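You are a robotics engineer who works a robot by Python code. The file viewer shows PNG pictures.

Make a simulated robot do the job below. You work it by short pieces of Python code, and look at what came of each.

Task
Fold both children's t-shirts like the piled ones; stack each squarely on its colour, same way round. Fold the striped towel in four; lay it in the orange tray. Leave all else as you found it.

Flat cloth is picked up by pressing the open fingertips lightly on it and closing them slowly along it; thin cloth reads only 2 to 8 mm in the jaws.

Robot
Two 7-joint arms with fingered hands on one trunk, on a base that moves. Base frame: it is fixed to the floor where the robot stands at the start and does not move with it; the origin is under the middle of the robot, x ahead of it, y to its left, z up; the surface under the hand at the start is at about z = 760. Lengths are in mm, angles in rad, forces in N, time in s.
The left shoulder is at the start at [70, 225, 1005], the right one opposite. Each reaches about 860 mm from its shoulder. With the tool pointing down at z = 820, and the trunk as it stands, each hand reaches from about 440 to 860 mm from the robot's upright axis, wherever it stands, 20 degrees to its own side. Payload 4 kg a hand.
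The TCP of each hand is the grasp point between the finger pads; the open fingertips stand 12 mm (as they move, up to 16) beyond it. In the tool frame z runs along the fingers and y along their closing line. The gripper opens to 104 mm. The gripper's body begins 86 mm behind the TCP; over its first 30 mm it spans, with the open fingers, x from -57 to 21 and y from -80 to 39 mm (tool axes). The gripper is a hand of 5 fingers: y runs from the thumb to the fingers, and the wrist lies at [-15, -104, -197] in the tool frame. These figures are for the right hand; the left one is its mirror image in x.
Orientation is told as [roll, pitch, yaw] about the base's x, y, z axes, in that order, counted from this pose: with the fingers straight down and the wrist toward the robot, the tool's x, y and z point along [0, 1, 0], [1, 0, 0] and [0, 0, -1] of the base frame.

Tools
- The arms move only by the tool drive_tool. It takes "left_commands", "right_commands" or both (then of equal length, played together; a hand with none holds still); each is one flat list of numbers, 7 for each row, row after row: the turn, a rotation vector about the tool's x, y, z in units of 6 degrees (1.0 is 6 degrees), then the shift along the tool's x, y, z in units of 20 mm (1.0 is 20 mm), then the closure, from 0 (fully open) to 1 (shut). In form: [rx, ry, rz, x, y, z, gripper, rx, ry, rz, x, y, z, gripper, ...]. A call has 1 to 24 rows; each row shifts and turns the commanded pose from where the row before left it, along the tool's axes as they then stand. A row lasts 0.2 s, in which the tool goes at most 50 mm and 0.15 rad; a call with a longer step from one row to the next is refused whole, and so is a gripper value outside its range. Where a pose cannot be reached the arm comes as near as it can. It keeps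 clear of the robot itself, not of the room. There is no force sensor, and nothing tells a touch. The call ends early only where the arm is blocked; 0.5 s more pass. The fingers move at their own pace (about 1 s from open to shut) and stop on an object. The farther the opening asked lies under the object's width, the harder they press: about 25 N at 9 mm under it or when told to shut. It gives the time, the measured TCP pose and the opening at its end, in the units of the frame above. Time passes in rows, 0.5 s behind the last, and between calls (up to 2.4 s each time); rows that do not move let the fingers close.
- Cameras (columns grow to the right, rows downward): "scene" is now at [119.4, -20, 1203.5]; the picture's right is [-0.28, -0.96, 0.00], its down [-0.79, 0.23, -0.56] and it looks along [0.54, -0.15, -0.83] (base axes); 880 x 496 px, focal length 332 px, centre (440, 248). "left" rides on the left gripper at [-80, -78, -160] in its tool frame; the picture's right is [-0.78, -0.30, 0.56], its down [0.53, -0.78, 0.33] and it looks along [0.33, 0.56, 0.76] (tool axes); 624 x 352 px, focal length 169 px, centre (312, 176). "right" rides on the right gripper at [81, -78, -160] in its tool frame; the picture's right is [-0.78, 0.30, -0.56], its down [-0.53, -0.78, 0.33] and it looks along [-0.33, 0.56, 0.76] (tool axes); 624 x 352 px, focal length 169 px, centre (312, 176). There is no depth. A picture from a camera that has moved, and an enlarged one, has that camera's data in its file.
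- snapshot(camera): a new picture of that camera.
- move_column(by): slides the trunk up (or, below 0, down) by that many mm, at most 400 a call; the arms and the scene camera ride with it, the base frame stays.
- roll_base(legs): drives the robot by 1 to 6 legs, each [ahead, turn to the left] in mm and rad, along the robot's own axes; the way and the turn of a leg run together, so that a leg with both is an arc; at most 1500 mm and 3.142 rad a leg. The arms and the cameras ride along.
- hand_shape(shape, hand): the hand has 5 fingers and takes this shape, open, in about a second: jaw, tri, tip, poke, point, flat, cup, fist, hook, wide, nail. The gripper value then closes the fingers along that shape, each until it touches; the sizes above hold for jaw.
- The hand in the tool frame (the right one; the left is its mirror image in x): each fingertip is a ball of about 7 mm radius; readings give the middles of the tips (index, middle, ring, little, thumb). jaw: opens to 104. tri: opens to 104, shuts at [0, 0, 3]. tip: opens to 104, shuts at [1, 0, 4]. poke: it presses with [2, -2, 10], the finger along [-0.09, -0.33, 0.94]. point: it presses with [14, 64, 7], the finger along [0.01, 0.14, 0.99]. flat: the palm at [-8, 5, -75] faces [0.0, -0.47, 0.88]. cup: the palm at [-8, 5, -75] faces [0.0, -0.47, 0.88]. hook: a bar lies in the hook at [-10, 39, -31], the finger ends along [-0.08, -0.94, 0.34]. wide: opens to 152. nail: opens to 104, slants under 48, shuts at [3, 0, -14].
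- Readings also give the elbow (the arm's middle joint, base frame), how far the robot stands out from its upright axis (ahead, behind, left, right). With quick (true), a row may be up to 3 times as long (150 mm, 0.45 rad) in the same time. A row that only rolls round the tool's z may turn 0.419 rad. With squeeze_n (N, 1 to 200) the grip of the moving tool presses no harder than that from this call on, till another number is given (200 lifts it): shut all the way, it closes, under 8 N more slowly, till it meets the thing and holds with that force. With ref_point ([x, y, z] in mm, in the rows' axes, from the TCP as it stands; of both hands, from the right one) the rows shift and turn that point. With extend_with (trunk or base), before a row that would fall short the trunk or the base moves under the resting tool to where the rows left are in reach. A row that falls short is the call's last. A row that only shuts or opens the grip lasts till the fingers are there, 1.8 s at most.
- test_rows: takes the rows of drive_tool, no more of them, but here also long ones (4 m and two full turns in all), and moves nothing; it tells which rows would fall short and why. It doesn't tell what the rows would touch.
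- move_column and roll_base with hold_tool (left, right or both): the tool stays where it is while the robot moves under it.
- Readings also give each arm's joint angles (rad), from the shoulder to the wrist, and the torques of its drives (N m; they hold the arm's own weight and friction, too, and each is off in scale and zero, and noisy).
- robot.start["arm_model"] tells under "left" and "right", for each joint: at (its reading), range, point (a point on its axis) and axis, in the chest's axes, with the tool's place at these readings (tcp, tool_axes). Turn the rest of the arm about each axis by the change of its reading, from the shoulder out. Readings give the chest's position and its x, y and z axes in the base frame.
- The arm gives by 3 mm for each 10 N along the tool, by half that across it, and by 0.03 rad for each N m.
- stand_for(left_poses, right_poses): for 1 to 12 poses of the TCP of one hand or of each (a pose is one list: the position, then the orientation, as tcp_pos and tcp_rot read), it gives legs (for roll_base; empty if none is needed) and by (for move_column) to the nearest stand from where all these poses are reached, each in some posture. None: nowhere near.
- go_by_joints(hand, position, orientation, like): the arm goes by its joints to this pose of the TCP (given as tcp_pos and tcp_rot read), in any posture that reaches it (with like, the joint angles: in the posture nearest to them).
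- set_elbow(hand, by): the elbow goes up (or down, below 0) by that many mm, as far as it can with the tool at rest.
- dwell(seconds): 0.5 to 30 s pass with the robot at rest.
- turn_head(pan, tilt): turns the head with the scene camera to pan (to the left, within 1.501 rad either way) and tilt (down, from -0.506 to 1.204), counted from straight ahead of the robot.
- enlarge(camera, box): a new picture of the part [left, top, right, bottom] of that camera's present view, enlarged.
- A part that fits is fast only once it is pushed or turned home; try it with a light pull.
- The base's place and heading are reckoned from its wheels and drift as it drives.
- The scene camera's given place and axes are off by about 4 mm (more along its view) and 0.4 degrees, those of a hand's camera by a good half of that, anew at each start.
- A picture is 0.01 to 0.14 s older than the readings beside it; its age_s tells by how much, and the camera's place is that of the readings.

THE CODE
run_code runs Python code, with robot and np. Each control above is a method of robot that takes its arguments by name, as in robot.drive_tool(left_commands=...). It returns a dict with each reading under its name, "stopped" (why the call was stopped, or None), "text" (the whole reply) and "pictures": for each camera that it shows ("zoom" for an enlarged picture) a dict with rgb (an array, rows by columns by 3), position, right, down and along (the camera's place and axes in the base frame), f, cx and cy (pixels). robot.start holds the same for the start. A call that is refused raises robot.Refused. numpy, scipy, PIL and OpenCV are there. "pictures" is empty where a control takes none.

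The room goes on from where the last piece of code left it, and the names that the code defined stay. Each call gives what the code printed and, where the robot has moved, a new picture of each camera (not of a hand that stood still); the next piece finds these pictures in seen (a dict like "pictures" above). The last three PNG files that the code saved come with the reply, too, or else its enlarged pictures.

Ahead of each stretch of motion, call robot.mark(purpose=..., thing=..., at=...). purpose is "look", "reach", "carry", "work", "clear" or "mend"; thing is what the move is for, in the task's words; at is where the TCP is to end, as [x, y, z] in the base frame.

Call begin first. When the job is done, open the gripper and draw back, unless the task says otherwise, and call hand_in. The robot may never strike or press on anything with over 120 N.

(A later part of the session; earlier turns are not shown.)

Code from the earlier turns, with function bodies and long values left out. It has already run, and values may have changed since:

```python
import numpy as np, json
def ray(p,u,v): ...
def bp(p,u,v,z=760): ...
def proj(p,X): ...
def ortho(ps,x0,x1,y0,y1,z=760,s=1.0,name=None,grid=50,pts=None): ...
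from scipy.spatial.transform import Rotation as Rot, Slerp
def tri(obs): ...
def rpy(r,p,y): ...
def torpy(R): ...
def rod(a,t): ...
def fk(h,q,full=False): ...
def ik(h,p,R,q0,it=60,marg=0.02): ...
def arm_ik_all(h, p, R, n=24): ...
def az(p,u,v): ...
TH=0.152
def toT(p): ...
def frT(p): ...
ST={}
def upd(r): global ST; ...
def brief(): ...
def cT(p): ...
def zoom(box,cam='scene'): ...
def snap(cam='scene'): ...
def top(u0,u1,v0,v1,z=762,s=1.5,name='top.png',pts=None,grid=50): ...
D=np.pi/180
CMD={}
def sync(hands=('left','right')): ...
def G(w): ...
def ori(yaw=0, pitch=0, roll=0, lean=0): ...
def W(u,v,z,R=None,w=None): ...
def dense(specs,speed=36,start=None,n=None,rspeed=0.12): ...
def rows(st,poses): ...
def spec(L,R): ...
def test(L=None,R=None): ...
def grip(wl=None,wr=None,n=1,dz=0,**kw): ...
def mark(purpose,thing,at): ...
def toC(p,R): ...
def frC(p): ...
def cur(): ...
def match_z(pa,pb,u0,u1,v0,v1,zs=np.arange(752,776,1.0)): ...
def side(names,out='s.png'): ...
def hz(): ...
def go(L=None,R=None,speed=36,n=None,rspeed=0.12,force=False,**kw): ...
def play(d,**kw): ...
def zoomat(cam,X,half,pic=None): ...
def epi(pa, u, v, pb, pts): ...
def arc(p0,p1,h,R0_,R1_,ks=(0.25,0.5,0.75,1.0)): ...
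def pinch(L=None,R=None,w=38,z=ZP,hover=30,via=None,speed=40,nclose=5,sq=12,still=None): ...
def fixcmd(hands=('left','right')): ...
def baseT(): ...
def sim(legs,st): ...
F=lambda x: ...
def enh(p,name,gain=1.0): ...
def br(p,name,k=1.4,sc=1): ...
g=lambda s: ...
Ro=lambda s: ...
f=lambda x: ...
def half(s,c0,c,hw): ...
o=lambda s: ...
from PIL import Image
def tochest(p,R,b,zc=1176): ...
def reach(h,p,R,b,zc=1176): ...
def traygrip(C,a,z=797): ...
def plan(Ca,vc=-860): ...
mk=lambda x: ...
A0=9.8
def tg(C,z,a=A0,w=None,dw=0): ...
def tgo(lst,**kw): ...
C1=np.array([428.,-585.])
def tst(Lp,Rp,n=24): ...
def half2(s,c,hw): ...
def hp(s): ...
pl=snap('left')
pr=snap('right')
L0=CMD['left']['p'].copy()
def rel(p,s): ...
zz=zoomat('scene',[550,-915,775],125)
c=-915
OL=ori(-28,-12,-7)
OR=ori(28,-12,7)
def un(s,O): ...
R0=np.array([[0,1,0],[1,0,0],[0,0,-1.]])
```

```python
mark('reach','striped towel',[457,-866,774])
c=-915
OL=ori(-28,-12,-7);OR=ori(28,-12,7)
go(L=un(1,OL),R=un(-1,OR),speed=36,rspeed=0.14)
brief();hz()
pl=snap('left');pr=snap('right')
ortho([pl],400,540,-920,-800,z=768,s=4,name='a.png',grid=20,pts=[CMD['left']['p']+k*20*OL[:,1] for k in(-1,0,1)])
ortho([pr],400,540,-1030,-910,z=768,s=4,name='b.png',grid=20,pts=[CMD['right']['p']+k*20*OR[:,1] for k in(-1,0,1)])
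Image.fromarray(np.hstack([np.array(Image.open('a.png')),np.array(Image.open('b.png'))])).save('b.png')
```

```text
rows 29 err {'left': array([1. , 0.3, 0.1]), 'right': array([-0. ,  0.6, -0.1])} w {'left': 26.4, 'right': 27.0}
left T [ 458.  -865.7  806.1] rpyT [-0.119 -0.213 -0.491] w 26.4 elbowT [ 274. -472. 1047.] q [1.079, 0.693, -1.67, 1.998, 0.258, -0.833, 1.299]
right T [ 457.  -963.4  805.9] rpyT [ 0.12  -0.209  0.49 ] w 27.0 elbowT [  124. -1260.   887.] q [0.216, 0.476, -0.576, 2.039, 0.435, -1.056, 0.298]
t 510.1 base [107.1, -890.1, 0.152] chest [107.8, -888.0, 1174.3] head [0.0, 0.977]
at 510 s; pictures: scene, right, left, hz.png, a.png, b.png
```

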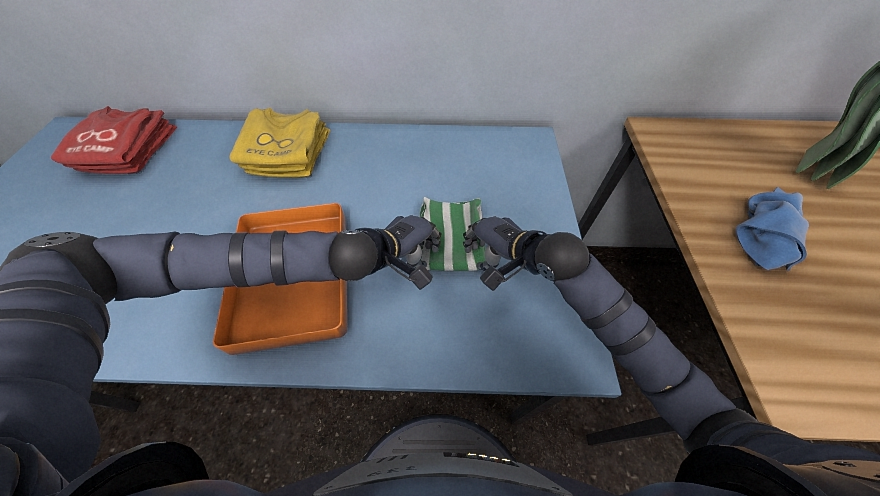

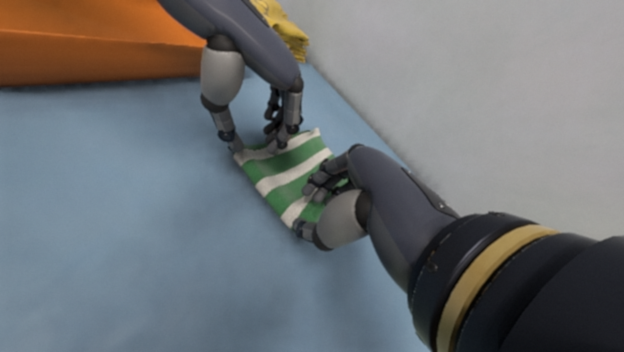

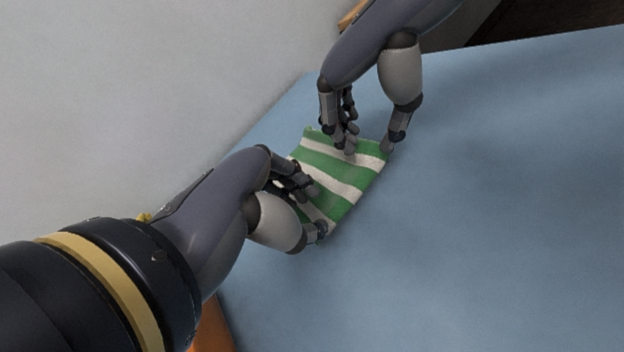

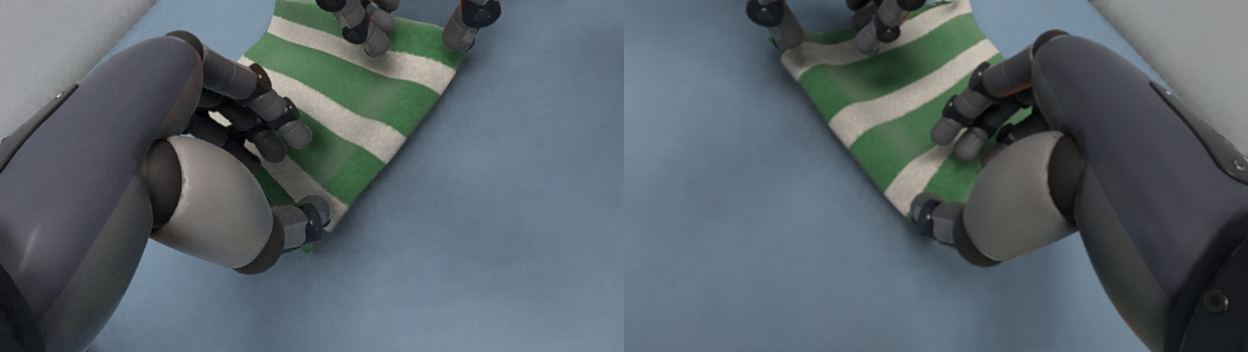

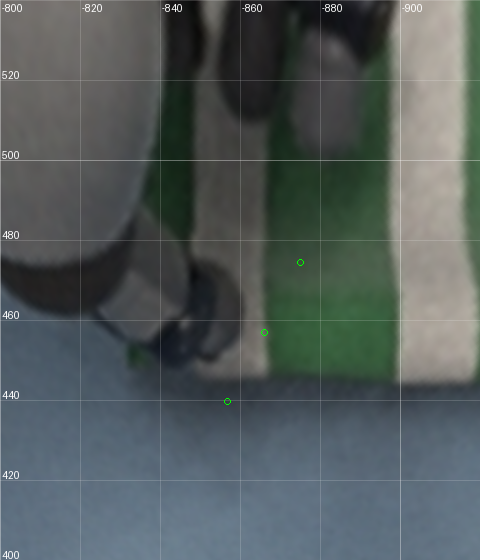

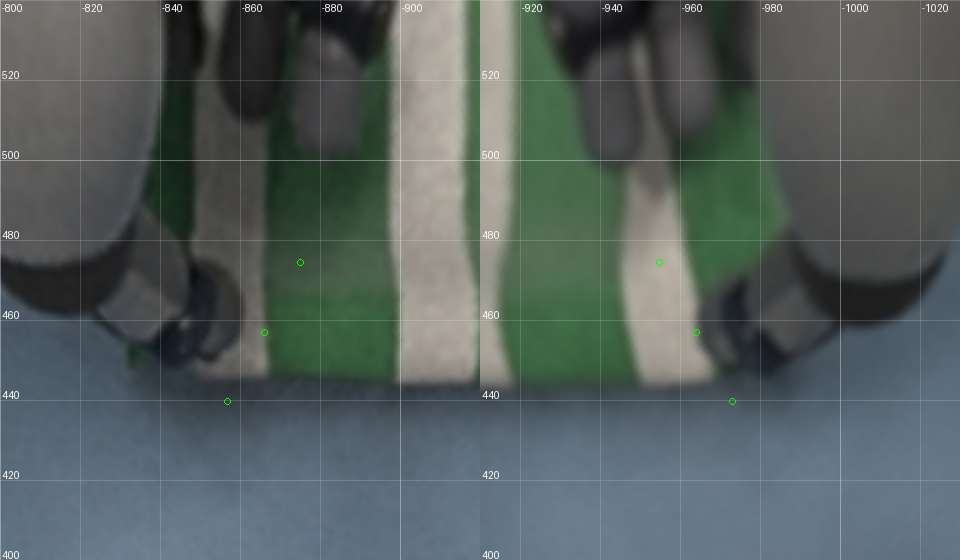

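```python
def tw(u,v,z,a=0,pt=-12,hw=49,w=None):
    n=np.array([-np.sin(a*D),np.cos(a*D)]);C=np.array([u,v])
    return W(*(C+hw*n),z,ori(-28+a,pt,-7),w),W(*(C-hw*n),z,ori(28+a,pt,7),w)
fA=np.array([np.cos(A0*D),np.sin(A0*D)])
def ta(a_,z,**k): return tw(*(C1+a_*fA),z,A0,**k)
carry=[tw(470,-915,835),tw(505,-912,905),tw(530,-895,978,1),tw(530,-830,1020,3),tw(520,-700,1022,7),ta(88,1000)]
lay=[ta(68,940),ta(28,880),ta(-25,822),ta(-70,781,pt=-15)]
al=[tw(453,-915,773)]+carry+lay
tst([x[0] for x in al],[x[1] for x in al])
```

```text
26 every row is in reach
left
at 510 s; pictures: scene
```

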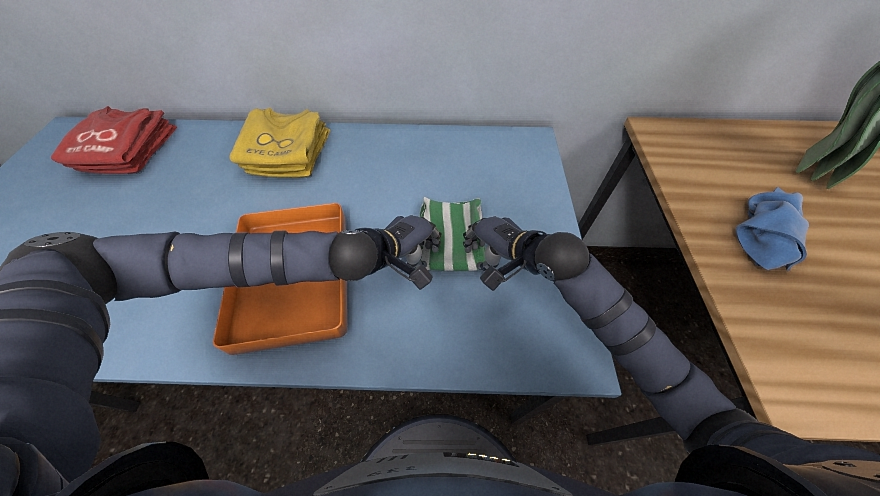

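```python
pinch(L=(454,-866,OL),R=(453,-964,OR),z=773,w=28,hover=16,sq=14,nclose=6)
brief()
mark('carry','striped towel',[351,-549,781])
tgo([tw(466,-915,822)],speed=16)
brief();hz()
```

```text
rows 10 err {'left': array([ 0.4, -0.4,  0.6]), 'right': array([-0.1,  0.7,  0.4])} w {'left': 12.5, 'right': 12.5}
left T [ 454.4 -866.4  773.6] rpyT [-0.119 -0.215 -0.494] w 12.5 elbowT [ 266. -477. 1026.] q [0.998, 0.675, -1.669, 1.936, 0.171, -0.791, 1.314]
right T [ 452.9 -963.3  773.4] rpyT [ 0.119 -0.211  0.494] w 12.5 elbowT [  111. -1259.   883.] q [0.169, 0.473, -0.593, 1.977, 0.407, -0.96, 0.276]
t 513.2 base [107.1, -890.1, 0.152] chest [107.5, -888.0, 1174.2] head [0.0, 0.977]
rows 5 err {'left': array([ 0.8,  0.2, -0.1]), 'right': array([-0. ,  0.5,  0.1])} w {'left': 12.3, 'right': 7.0}
left T [ 466.8 -865.8  821.9] rpyT [-0.119 -0.213 -0.492] w 12.3 elbowT [ 279. -472. 1057.] q [1.124, 0.695, -1.663, 2.002, 0.321, -0.836, 1.271]
right T [ 466.  -963.5  822.1] rpyT [ 0.12  -0.209  0.494] w 7.0 elbowT [  138. -1258.   889.] q [0.264, 0.471, -0.569, 2.042, 0.464, -1.101, 0.298]
t 514.8 base [107.1, -890.1, 0.152] chest [107.6, -888.0, 1173.4] head [0.0, 0.977]
at 515 s; pictures: scene, right, left, hz.png
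```

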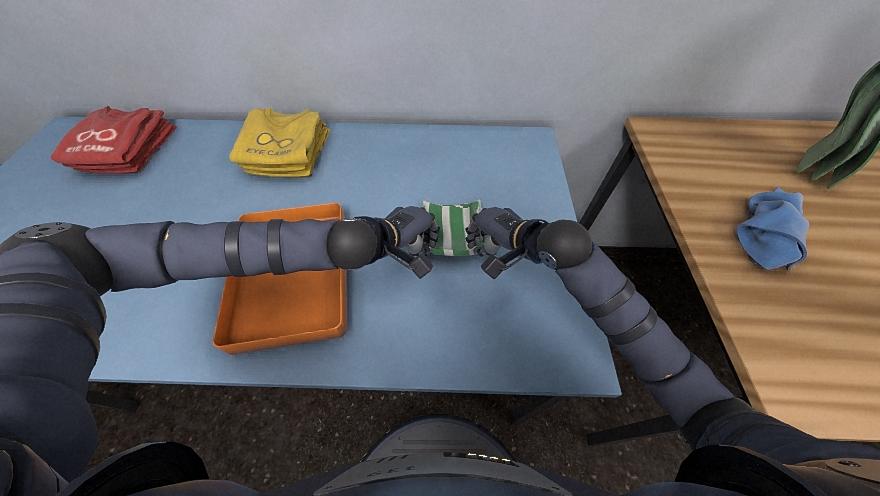

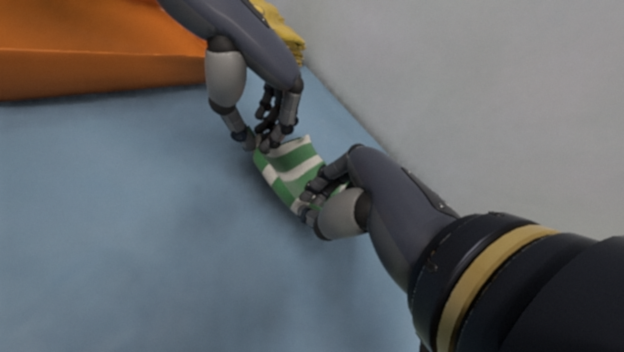

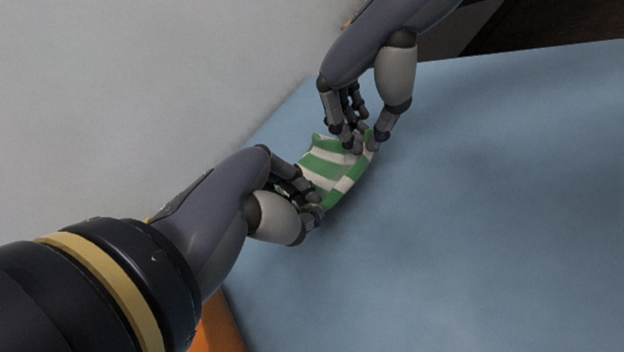

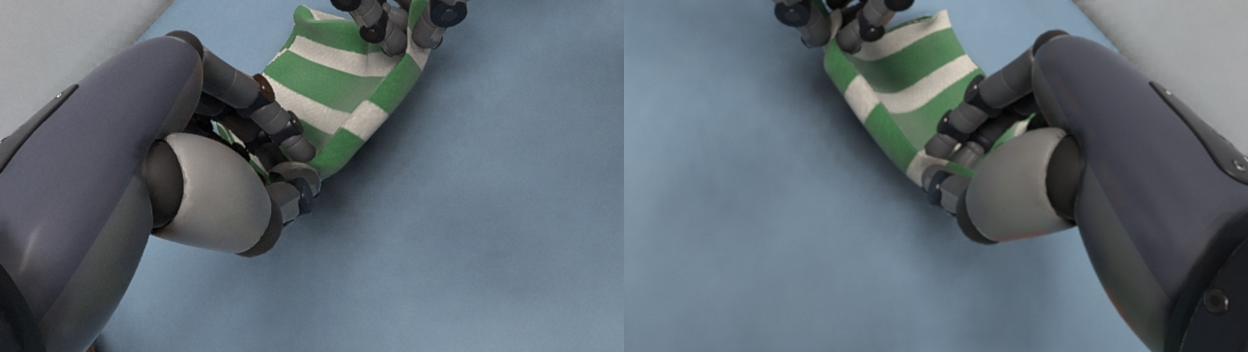

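```python
tgo(carry[1:],speed=28)
brief();hz()
zz=zoomat('scene',[500,-570,890],170);br(zz,'a.png',1.2,1)
```

```text
rows 20 err {'left': array([ 0.5,  1. , -0.5]), 'right': array([-0.7,  1.6, -1.2])} w {'left': 12.3, 'right': 1.5}
left T [ 506.9 -520.8  999.5] rpyT [-0.12  -0.211 -0.321] w 12.3 elbowT [  88. -341. 1174.] q [1.559, 1.482, -1.58, 1.871, 1.639, -0.689, 0.056]
right T [ 522.3 -616.7  998.8] rpyT [ 0.12  -0.209  0.658] w 1.5 elbowT [  359. -1033.  1125.] q [1.403, -0.197, -1.381, 1.22, 0.808, -1.023, 0.873]
t 519.4 base [107.1, -890.1, 0.152] chest [107.7, -887.7, 1174.4] head [0.0, 0.977]
at 521 s; pictures: scene, right, left, hz.png, a.png
```

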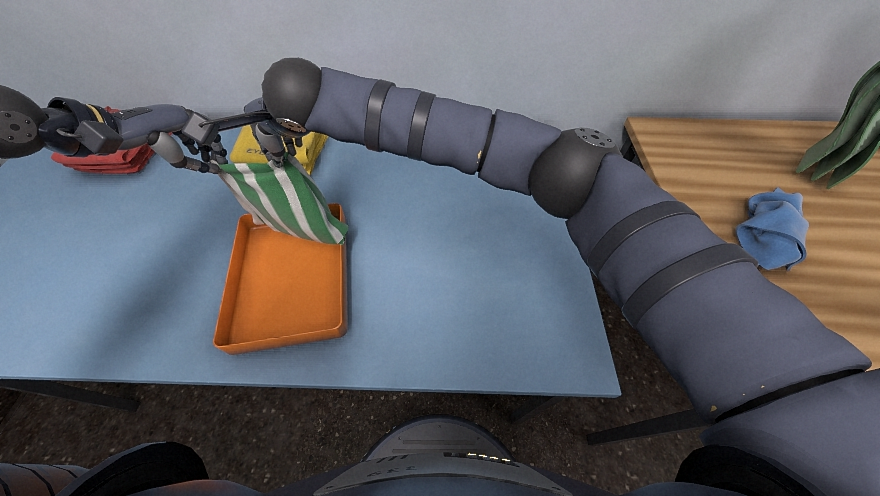

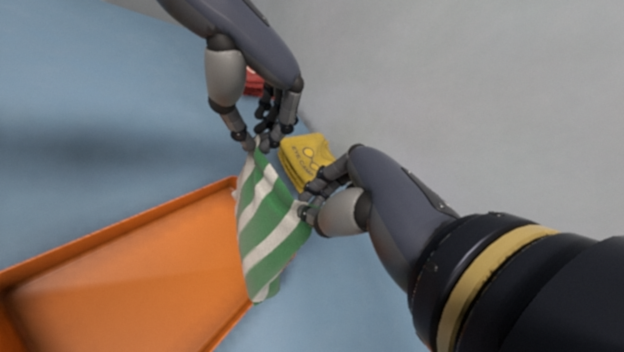

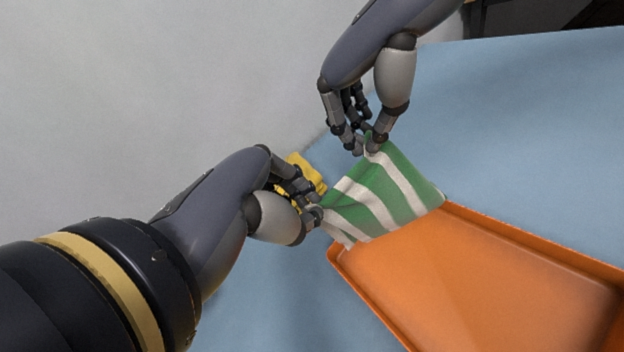

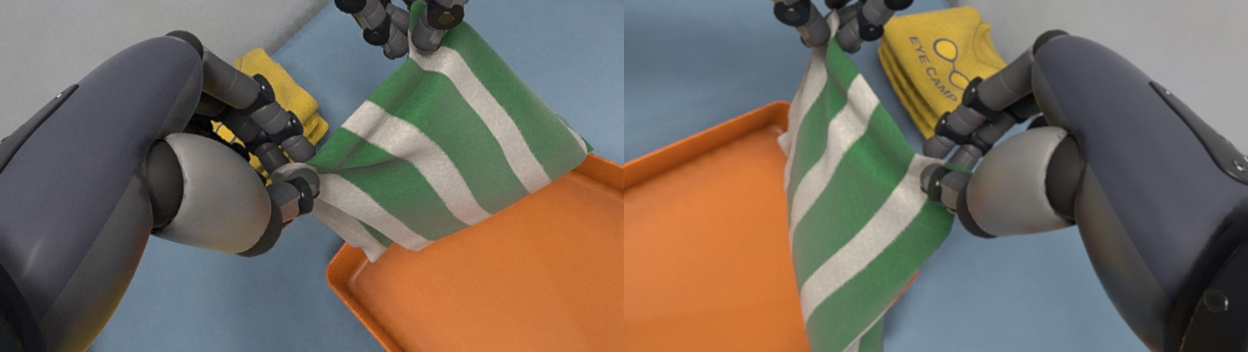

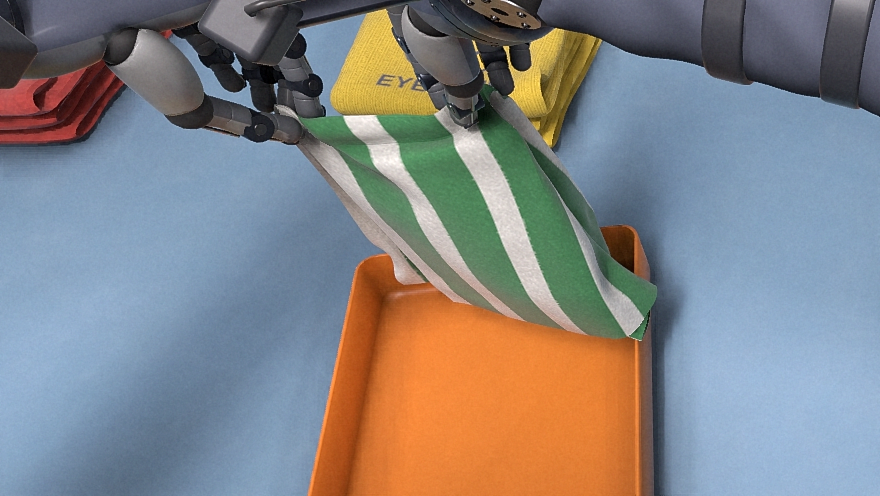

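```python
brief()
ps=snap('scene');pl=snap('left');pr=snap('right')
za=zoomat('scene',[520,-590,850],130,ps);br(za,'a.png',1.2,1)
zl=zoomat('left',[520,-590,850],120,pl);zr=zoomat('right',[520,-590,850],120,pr)
br(zl,'b.png',1.3,1);br(zr,'c.png',1.3,1)
```

```text
left T [ 506.9 -520.8  999.5] rpyT [-0.12  -0.211 -0.321] w 12.3 elbowT [  88. -341. 1174.] q [1.559, 1.482, -1.58, 1.871, 1.639, -0.689, 0.056]
right T [ 522.3 -616.7  998.8] rpyT [ 0.12  -0.209  0.658] w 1.5 elbowT [  359. -1033.  1125.] q [1.403, -0.197, -1.381, 1.22, 0.808, -1.023, 0.873]
t 519.4 base [107.1, -890.1, 0.152] chest [107.7, -887.7, 1174.4] head [0.0, 0.977]
at 521 s; pictures: a.png, b.png, c.png
```

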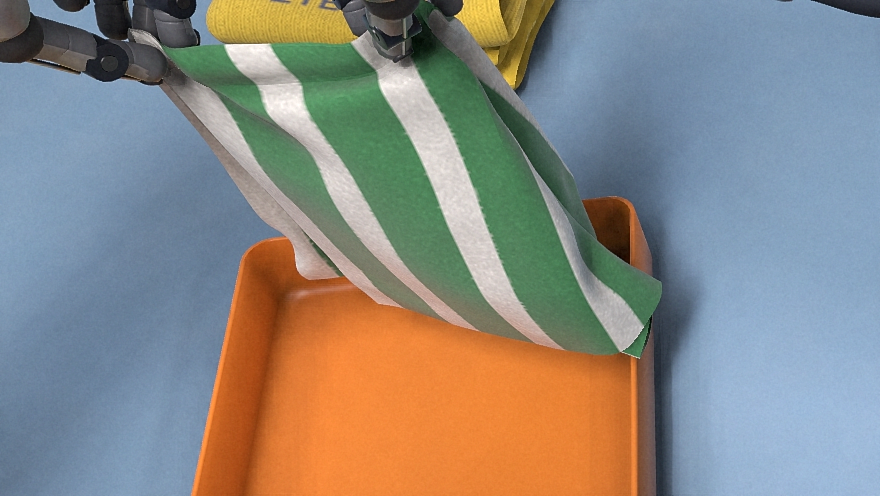

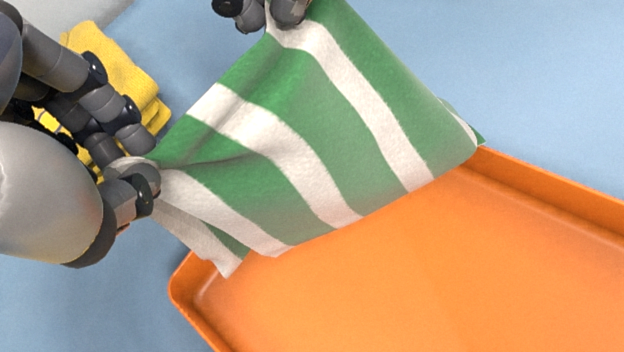

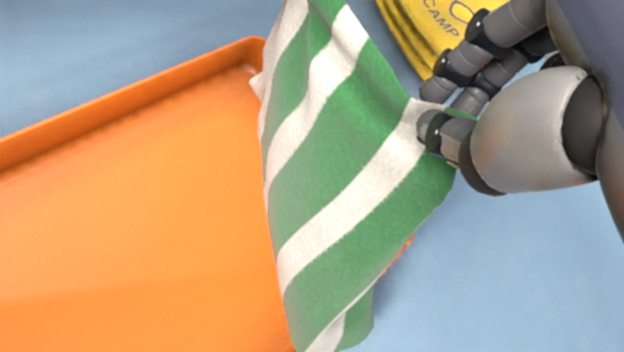

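```python
print('right low',tri([(za,640,358),(zl,484,143)]))
print('stripe3 end',tri([(za,548,348),(zl,422,185)]))
print('stripe2 end',tri([(za,468,328),(zl,350,224)]))
print('left low outer',tri([(za,380,303),(zl,264,256)]))
print('left low back',tri([(za,304,277),(zl,226,277)]))
nA=np.array([-np.sin(A0*D),np.cos(A0*D)])
for q in [(za,640,358),(za,660,285),(za,625,352)]:
    for z in (800,812,825):
        p=bp(*q,z);print(q[1:],z,'a,n',np.round([(p[:2]-C1)@fA,(p[:2]-C1)@nA]))
```

```text
right low (array([ 479.5, -690.1,  807.4]), array([1.3, 1.3]))
stripe3 end (array([ 484.7, -640.6,  810.2]), array([0.6, 0.6]))
stripe2 end (array([ 501.4, -589.9,  802.6]), array([2.3, 2.3]))
left low outer (array([ 531.4, -526.8,  786.5]), array([1.5, 1.5]))
left low back (array([ 528. , -496.5,  814.1]), array([2., 2.]))
(640, 358) 800 a,n [  40. -111.]
(640, 358) 812 a,n [  31. -114.]
(640, 358) 825 a,n [  21. -117.]
(660, 285) 800 a,n [  89. -123.]
(660, 285) 812 a,n [  79. -125.]
(660, 285) 825 a,n [  68. -128.]
(625, 352) 800 a,n [  45. -103.]
(625, 352) 812 a,n [  36. -106.]
(625, 352) 825 a,n [  26. -109.]
at 521 s; pictures: none, as the robot has not moved
```

```python
mark('mend','striped towel',[500,-520,1030])
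tgo([ta(84,1032)],speed=12)
r=robot.dwell(seconds=0.5);upd(r)
brief()
ps=snap('scene');pl=snap('left');pr=snap('right')
za=zoomat('scene',[520,-580,880],140,ps);br(za,'a.png',1.2,1)
zl=zoomat('left',[520,-590,880],120,pl);zr=zoomat('right',[520,-590,880],120,pr)
br(zl,'b.png',1.3,1);br(zr,'c.png',1.3,1)
```

```text
rows 4 err {'left': array([0.5, 0.8, 0. ]), 'right': array([-0.8,  1.4, -0.7])} w {'left': 12.3, 'right': 1.1}
left T [ 503.  -521.8 1031.6] rpyT [-0.12  -0.211 -0.321] w 12.3 elbowT [  86. -341. 1176.] q [1.614, 1.489, -1.532, 1.883, 1.66, -0.784, 0.075]
right T [ 518.5 -617.7 1031.1] rpyT [ 0.12  -0.211  0.658] w 1.1 elbowT [  363. -1038.  1168.] q [1.546, -0.183, -1.454, 1.237, 0.942, -1.002, 0.932]
t 522.6 base [107.1, -890.1, 0.152] chest [107.6, -887.7, 1173.0] head [0.0, 0.977]
at 525 s; pictures: scene, right, left, a.png, b.png, c.png
```

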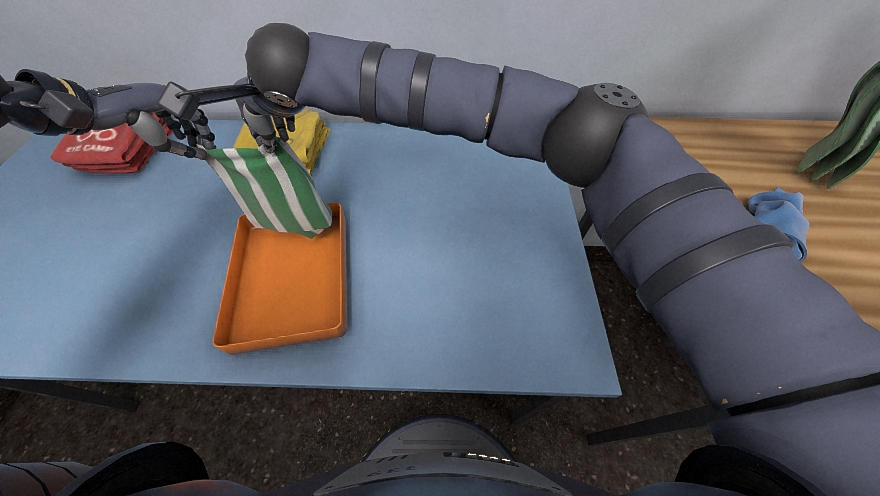

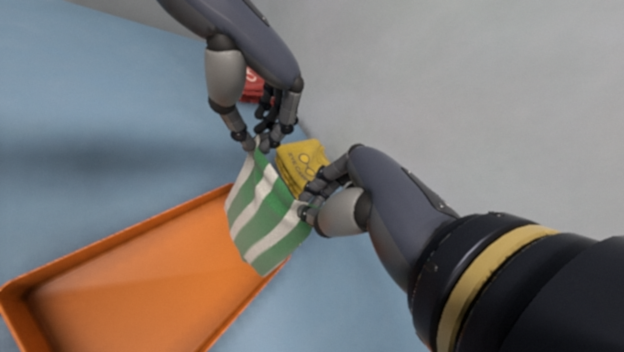

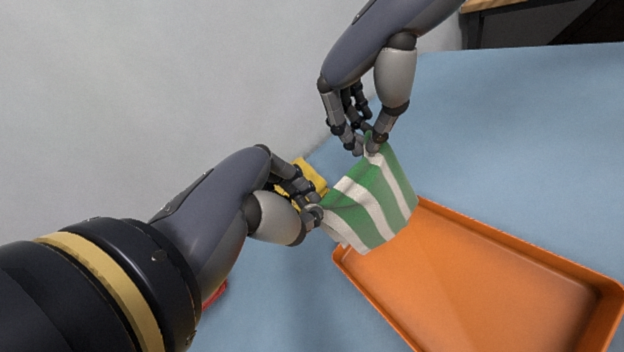

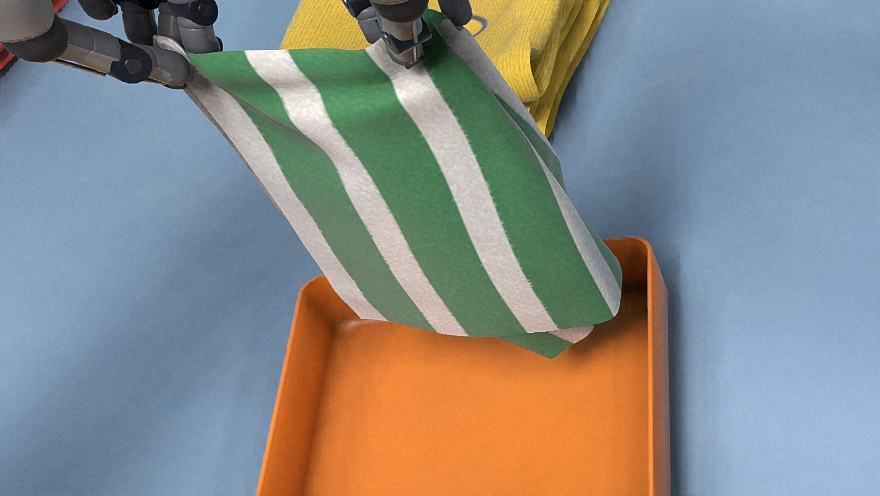

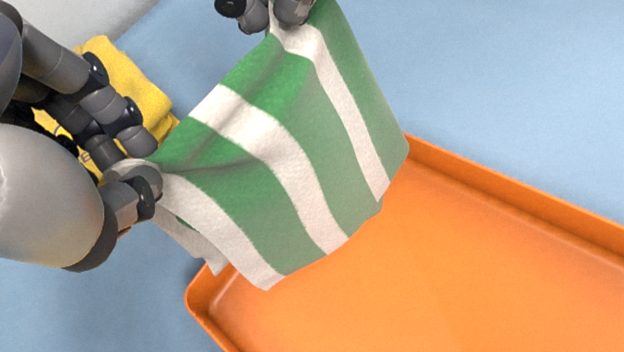

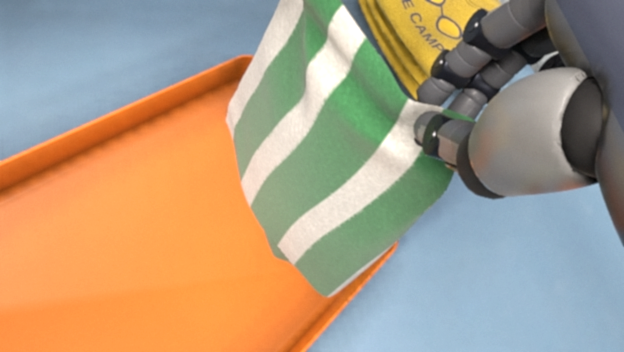

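```python
def an(p): return np.round([(p[:2]-C1)@fA,(p[:2]-C1)@nA,p[2]])
for nm,ob in [('s3',[(za,541,331),(zl,383,190),(zr,286,254)]),('s2',[(za,452,335),(zl,338,246),(zr,246,196)]),('left',[(za,362,318),(zl,265,290),(zr,227,120)]),('tri',[(za,551,358),(zl,380,211),(zr,274,256)]),('right',[(za,615,317),(zl,409,150),(zr,327,297)])]:
    p,e=tri(ob);print(nm,an(p),e)
z2=zoomat('scene',[510,-620,830],55,ps);br(z2,'a.png',1.2,1)
```

```text
s3 [ 65. -50. 831.] [1.3 1.8 2.8]
s2 [ 66.   1. 834.] [2.5 1.  2.7]
left [ 89.  57. 832.] [4.5 1.6 3.8]
tri [ 68. -45. 798.] [2.3 1.1 3. ]
right [ 71. -91. 824.] [2.7 1.  1.7]
at 525 s; pictures: a.png
```

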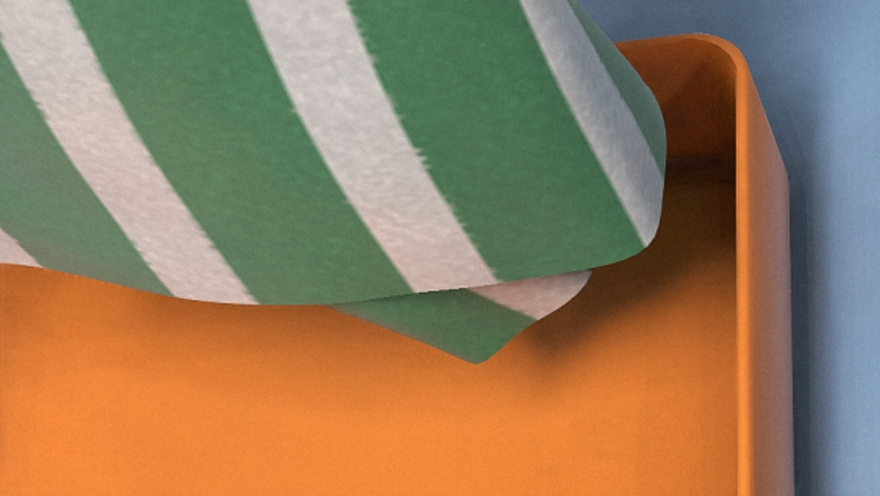

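```python
a=zoomat('left',CMD['left']['p']+[5,0,-45],45,pl);br(a,'a.png',1.5,1)
b_=zoomat('scene',CMD['left']['p']+[0,-10,-10],40,ps);br(b_,'b.png',1.3,1)
c_=zoomat('scene',CMD['right']['p']+[5,-15,-40],55,ps);br(c_,'c.png',1.3,1)
```

```text
at 525 s; pictures: a.png, b.png, c.png
```

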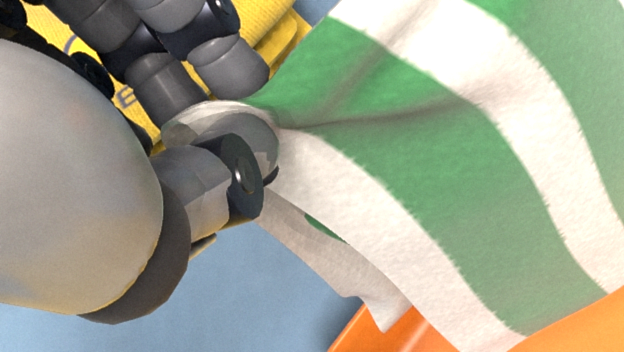

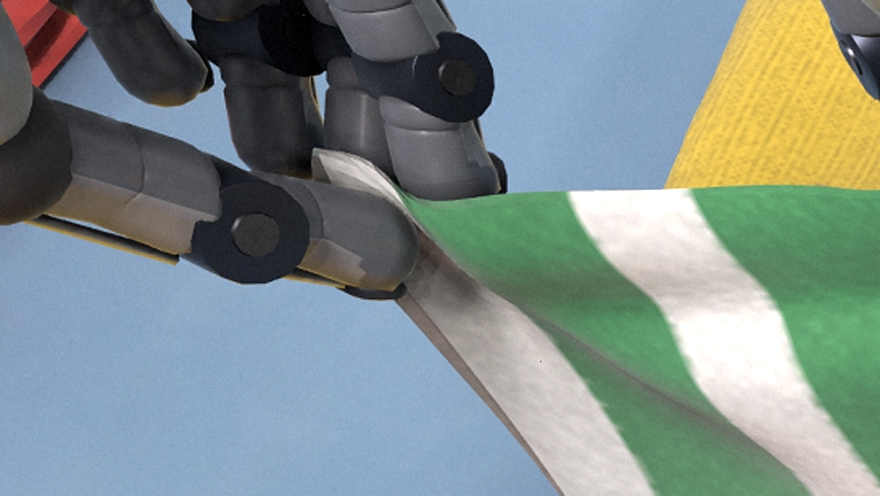

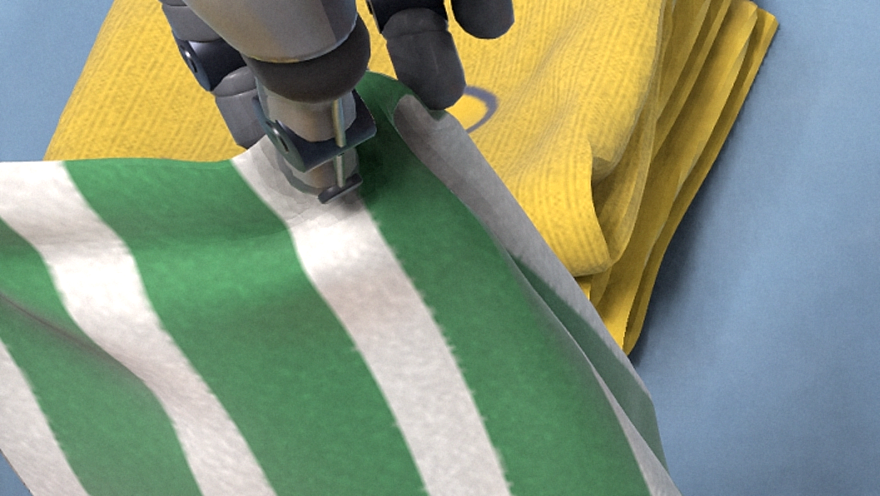

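```python
mark('mend','striped towel',[410,-841,780])
back=[tw(525,-640,1062,8),tw(565,-800,1062,3),tw(585,-880,1035),tw(578,-890,968),tw(540,-890,900),tw(478,-890,835,pt=-18),tw(430,-890,795,pt=-24),tw(408,-890,781,pt=-26)]
tgo(back,speed=26)
brief();hz()
top(340,700,-1040,-760,764,2.6,grid=20)
```

```text
rows 27 err {'left': array([0.7, 0.2, 0.4]), 'right': array([-0.2,  0.3, -0.2])} w {'left': 12.3, 'right': 0.2}
left T [ 408.7 -840.8  781.4] rpyT [-0.126 -0.457 -0.489] w 12.3 elbowT [ 184. -434.  990.] q [0.661, 0.846, -1.511, 2.101, -0.389, -0.726, 1.494]
right T [ 407.8 -938.7  780.8] rpyT [ 0.119 -0.452  0.488] w 0.2 elbowT [  177. -1346.   975.] q [0.578, 0.822, -1.419, 2.103, -0.356, -0.738, 1.403]
t 531.3 base [107.1, -890.1, 0.152] chest [107.7, -888.0, 1173.9] head [0.0, 0.977]
at 531 s; pictures: scene, right, left, hz.png, top.png
```

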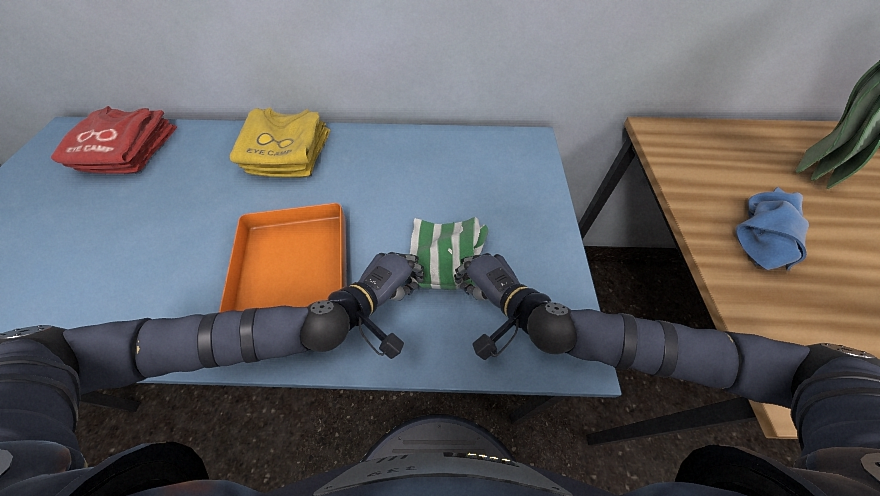

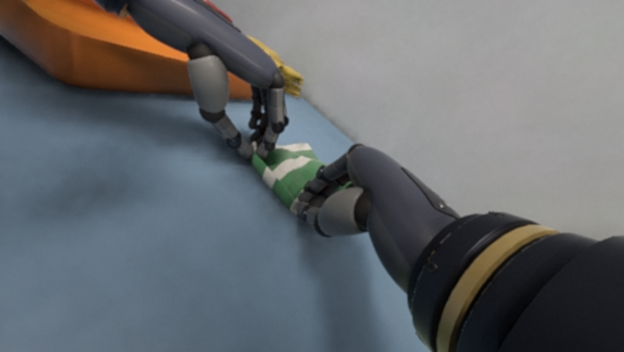

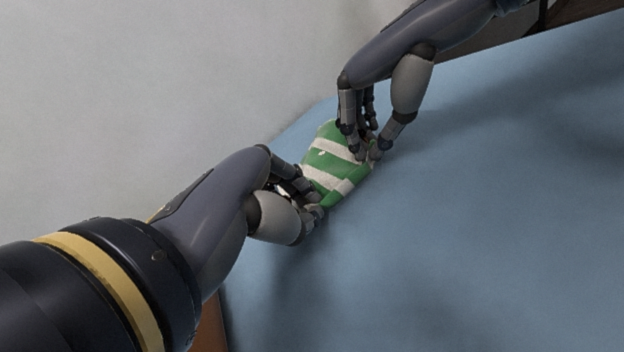

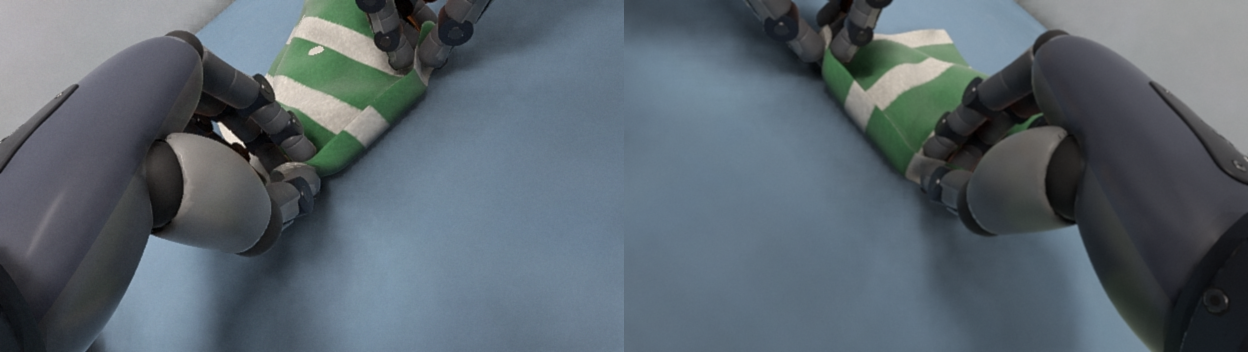

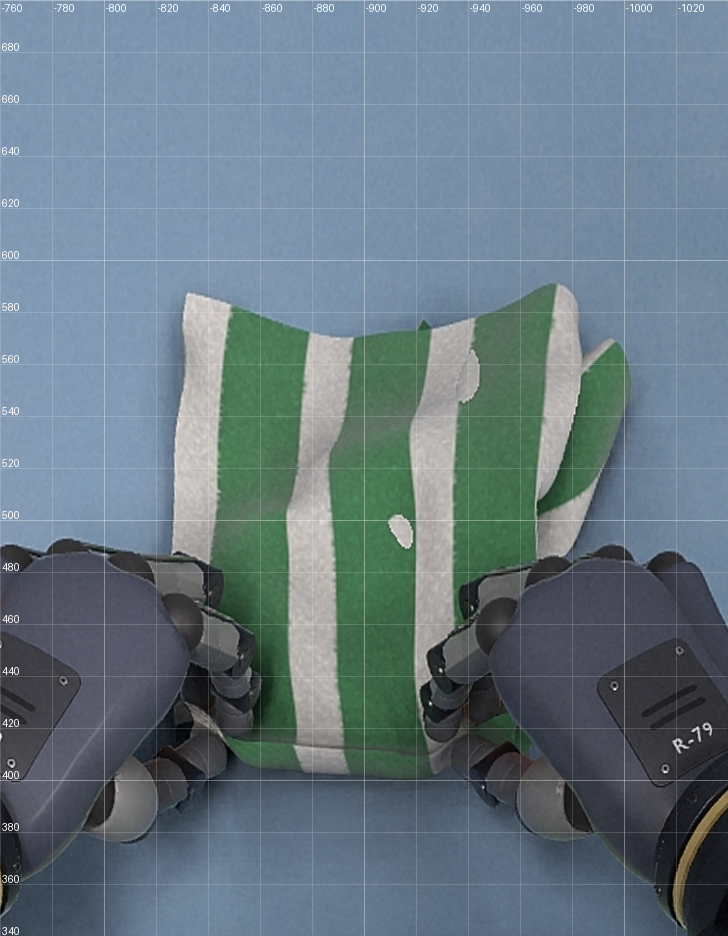

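```python
mark('mend','striped towel',[440,-790,860])
go(L=[W(406,-840,783,w=22),W(398,-835,800,w=26),W(420,-790,860,ori(-65,-15),28)],
   R=[W(406,-940,783,w=22),W(398,-945,800,w=26),W(440,-1030,860,ori(65,-15),28)],speed=20)
brief()
ps=snap('scene');pl=snap('left');pr=snap('right')
za=zoomat('scene',[500,-910,775],110,ps);br(za,'a.png',1.1,1)
zl=zoomat('left',[510,-900,775],80,pl);zr=zoomat('right',[510,-930,775],80,pr)
br(zl,'b.png',1.3,1);br(zr,'c.png',1.3,1)
```

```text
rows 8 err {'left': array([ 0.2,  0.2, -0.5]), 'right': array([0.6, 0.7, 0.4])} w {'left': 29.3, 'right': 25.6}
left T [ 420.2 -789.8  859.5] rpyT [ 0.    -0.265 -1.136] w 29.3 elbowT [ 257. -421. 1206.] q [1.784, 0.887, -2.37, 2.066, 0.625, -0.058, 0.775]
right T [  440.6 -1029.3   860.4] rpyT [-0.002 -0.263  1.134] w 25.6 elbowT [  258. -1363.  1232.] q [1.913, 0.871, -2.543, 1.993, 0.714, 0.094, 0.716]
t 533.7 base [107.1, -890.1, 0.152] chest [107.6, -887.8, 1173.1] head [0.0, 0.977]
at 534 s; pictures: scene, right, left, a.png, b.png, c.png
```

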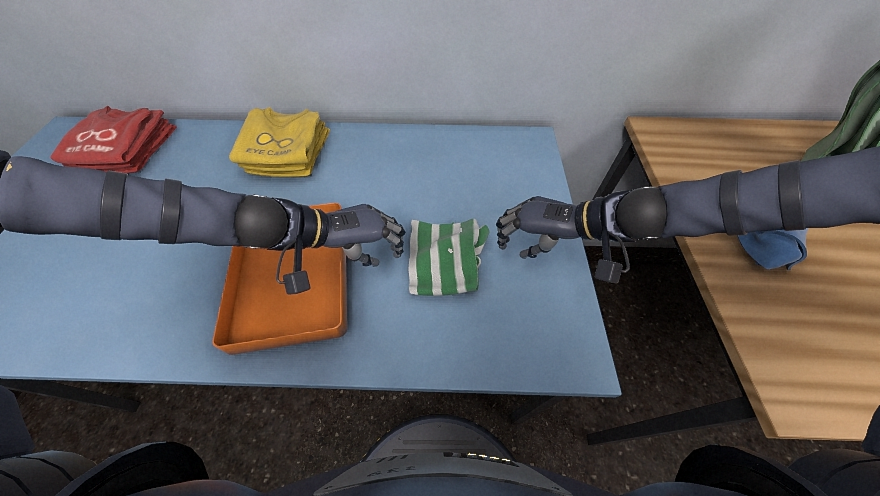

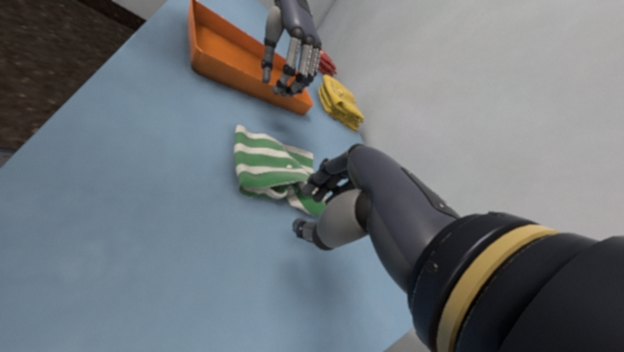

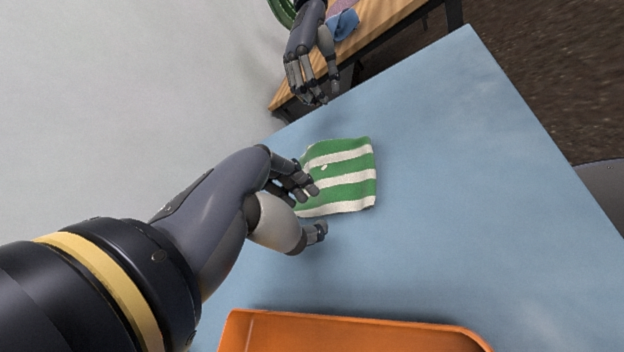

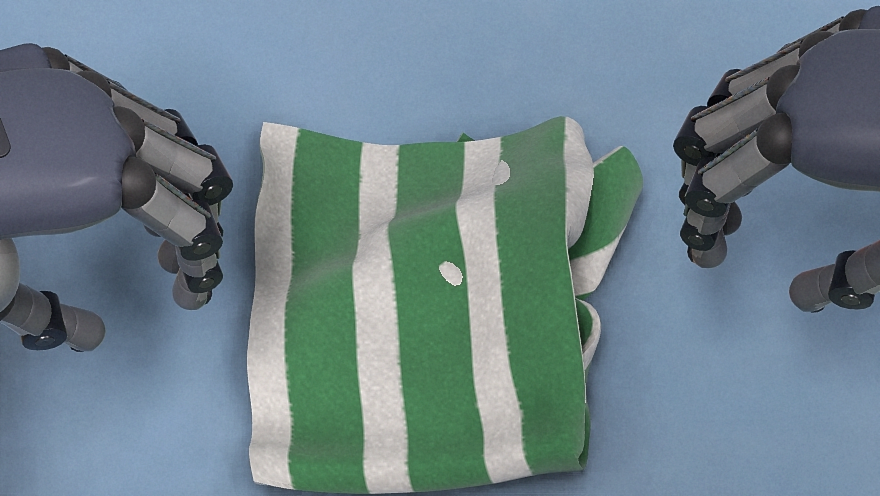

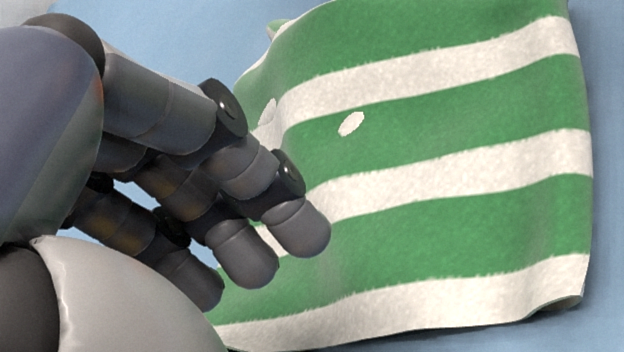

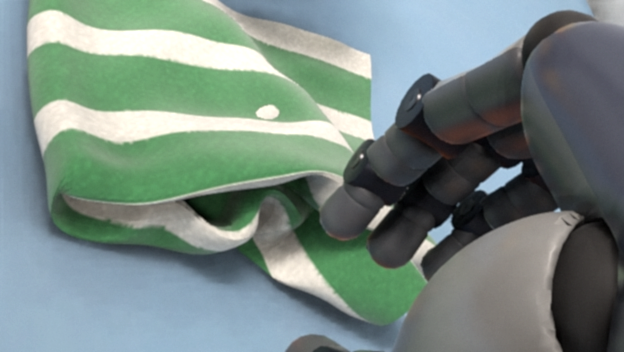

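```python
print('A',tri([(za,263,123),(zr,371,54)]))
a=zoomat('scene',[565,-850,768],40,ps);br(a,'a.png',1.2,1)
b_=zoomat('right',[570,-850,768],45,pr);br(b_,'b.png',1.3,1)
print(ST['trunk travel left (down, up)'])
b=baseT()
for yw,pt in [(60,0),(60,20),(45,15),(75,25),(90,30)]:
    out=[]
    for p in ([290,-850,1070],[290,-900,950],[281,-1066,872],[272,-960,858],[266,-872,782]):
        best=None
        for q0 in ([0.6,0.3,-1.2,1.9,0.6,-1.4,2.4],[0.6,0.3,-1.2,1.9,0.6,-1.4,-2.4],[1.2,0.6,-1.8,2.0,-1,-1,2.4],[0.5,0.5,-.8,2.0,-1,-1.4,2.0]):
            q,e,pts=ik('left',*tochest(p,ori(yw,pt),b),q0,it=60,marg=0.05)
            if best is None or e<best[1]:best=(q,e)
        out.append((round(best[1]),np.round(best[0][3:],1).tolist()))
    print(yw,pt,out)
```

```text
A (array([ 575.7, -826.2,  770.9]), array([0.4, 0.4]))
[-669.0, 271.0]
60 0 [(0, [2.2, 2.0, -1.8, 2.9]), (39, [2.1, 1.7, -2.0, -3.0]), (74, [1.6, 1.3, -2.0, 3.0]), (33, [1.9, 1.5, -1.8, -3.0]), (0, [2.0, -1.2, -1.9, 1.4])]
60 20 [(0, [2.2, 1.9, -2.0, 3.0]), (19, [2.2, 1.5, -2.0, 3.0]), (0, [1.6, 1.2, -1.9, 2.9]), (17, [2.0, 1.2, -2.0, 3.0]), (0, [2.1, -0.8, -2.0, 1.2])]
45 15 [(0, [2.3, 1.8, -2.0, 2.7]), (0, [2.2, 1.4, -2.0, 2.8]), (0, [1.6, 1.2, -1.9, 2.7]), (0, [2.0, 1.2, -1.9, 2.8]), (0, [2.2, 0.8, -2.0, 2.7])]
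75 25 [(0, [2.2, 2.1, -1.4, 2.9]), (41, [2.2, 1.5, -2.0, -3.0]), (52, [1.6, 1.1, -2.0, 3.0]), (0, [2.0, 1.4, -1.6, -3.0]), (0, [2.2, 1.2, -1.4, -3.0])]
90 30 [(0, [2.3, 2.4, -1.1, 2.9]), (0, [2.2, 1.5, -2.0, -2.8]), (0, [1.7, 1.1, -2.0, -2.9]), (0, [2.1, 1.1, -2.0, -2.8]), (0, [2.2, 0.9, -1.8, -3.0])]
at 534 s; pictures: a.png, b.png
```

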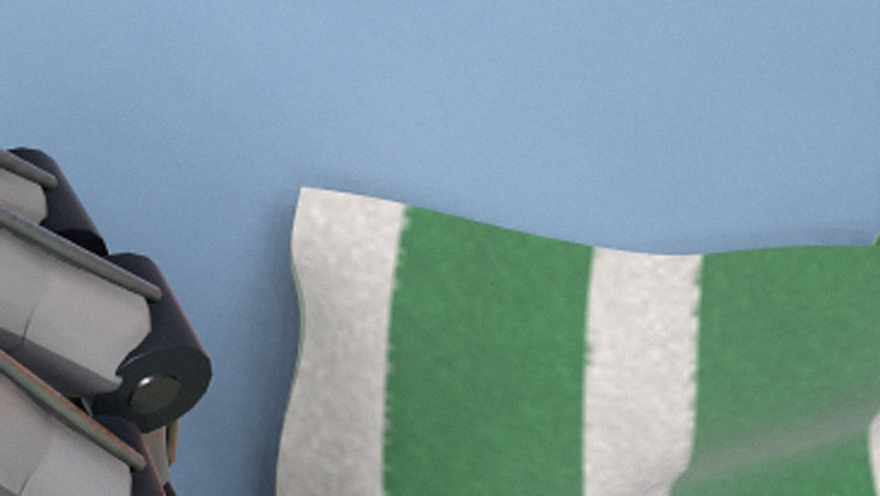

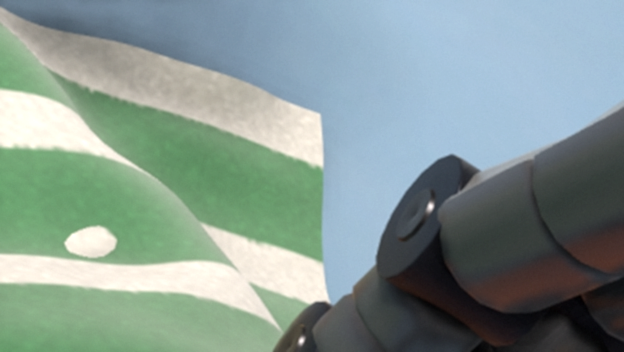

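```python
for s_,r_ in [((301,186),(321,113)),((405,206),(323,168)),((594,247),(323,262)),((703,254),(329,302))]:
    print(tri([(a,*s_),(b_,*r_)]))
ortho([za],380,620,-1020,-790,z=768,s=4,name='a.png',grid=20)
```

```text
(array([ 576.1, -826.2,  770.6]), array([0.9, 0.9]))
(array([ 574.9, -842.8,  767.2]), array([0.8, 0.8]))
(array([ 568.6, -873.2,  764.8]), array([0.7, 0.7]))
(array([ 562.2, -890.6,  770.2]), array([1.4, 1.4]))
at 534 s; pictures: a.png
```

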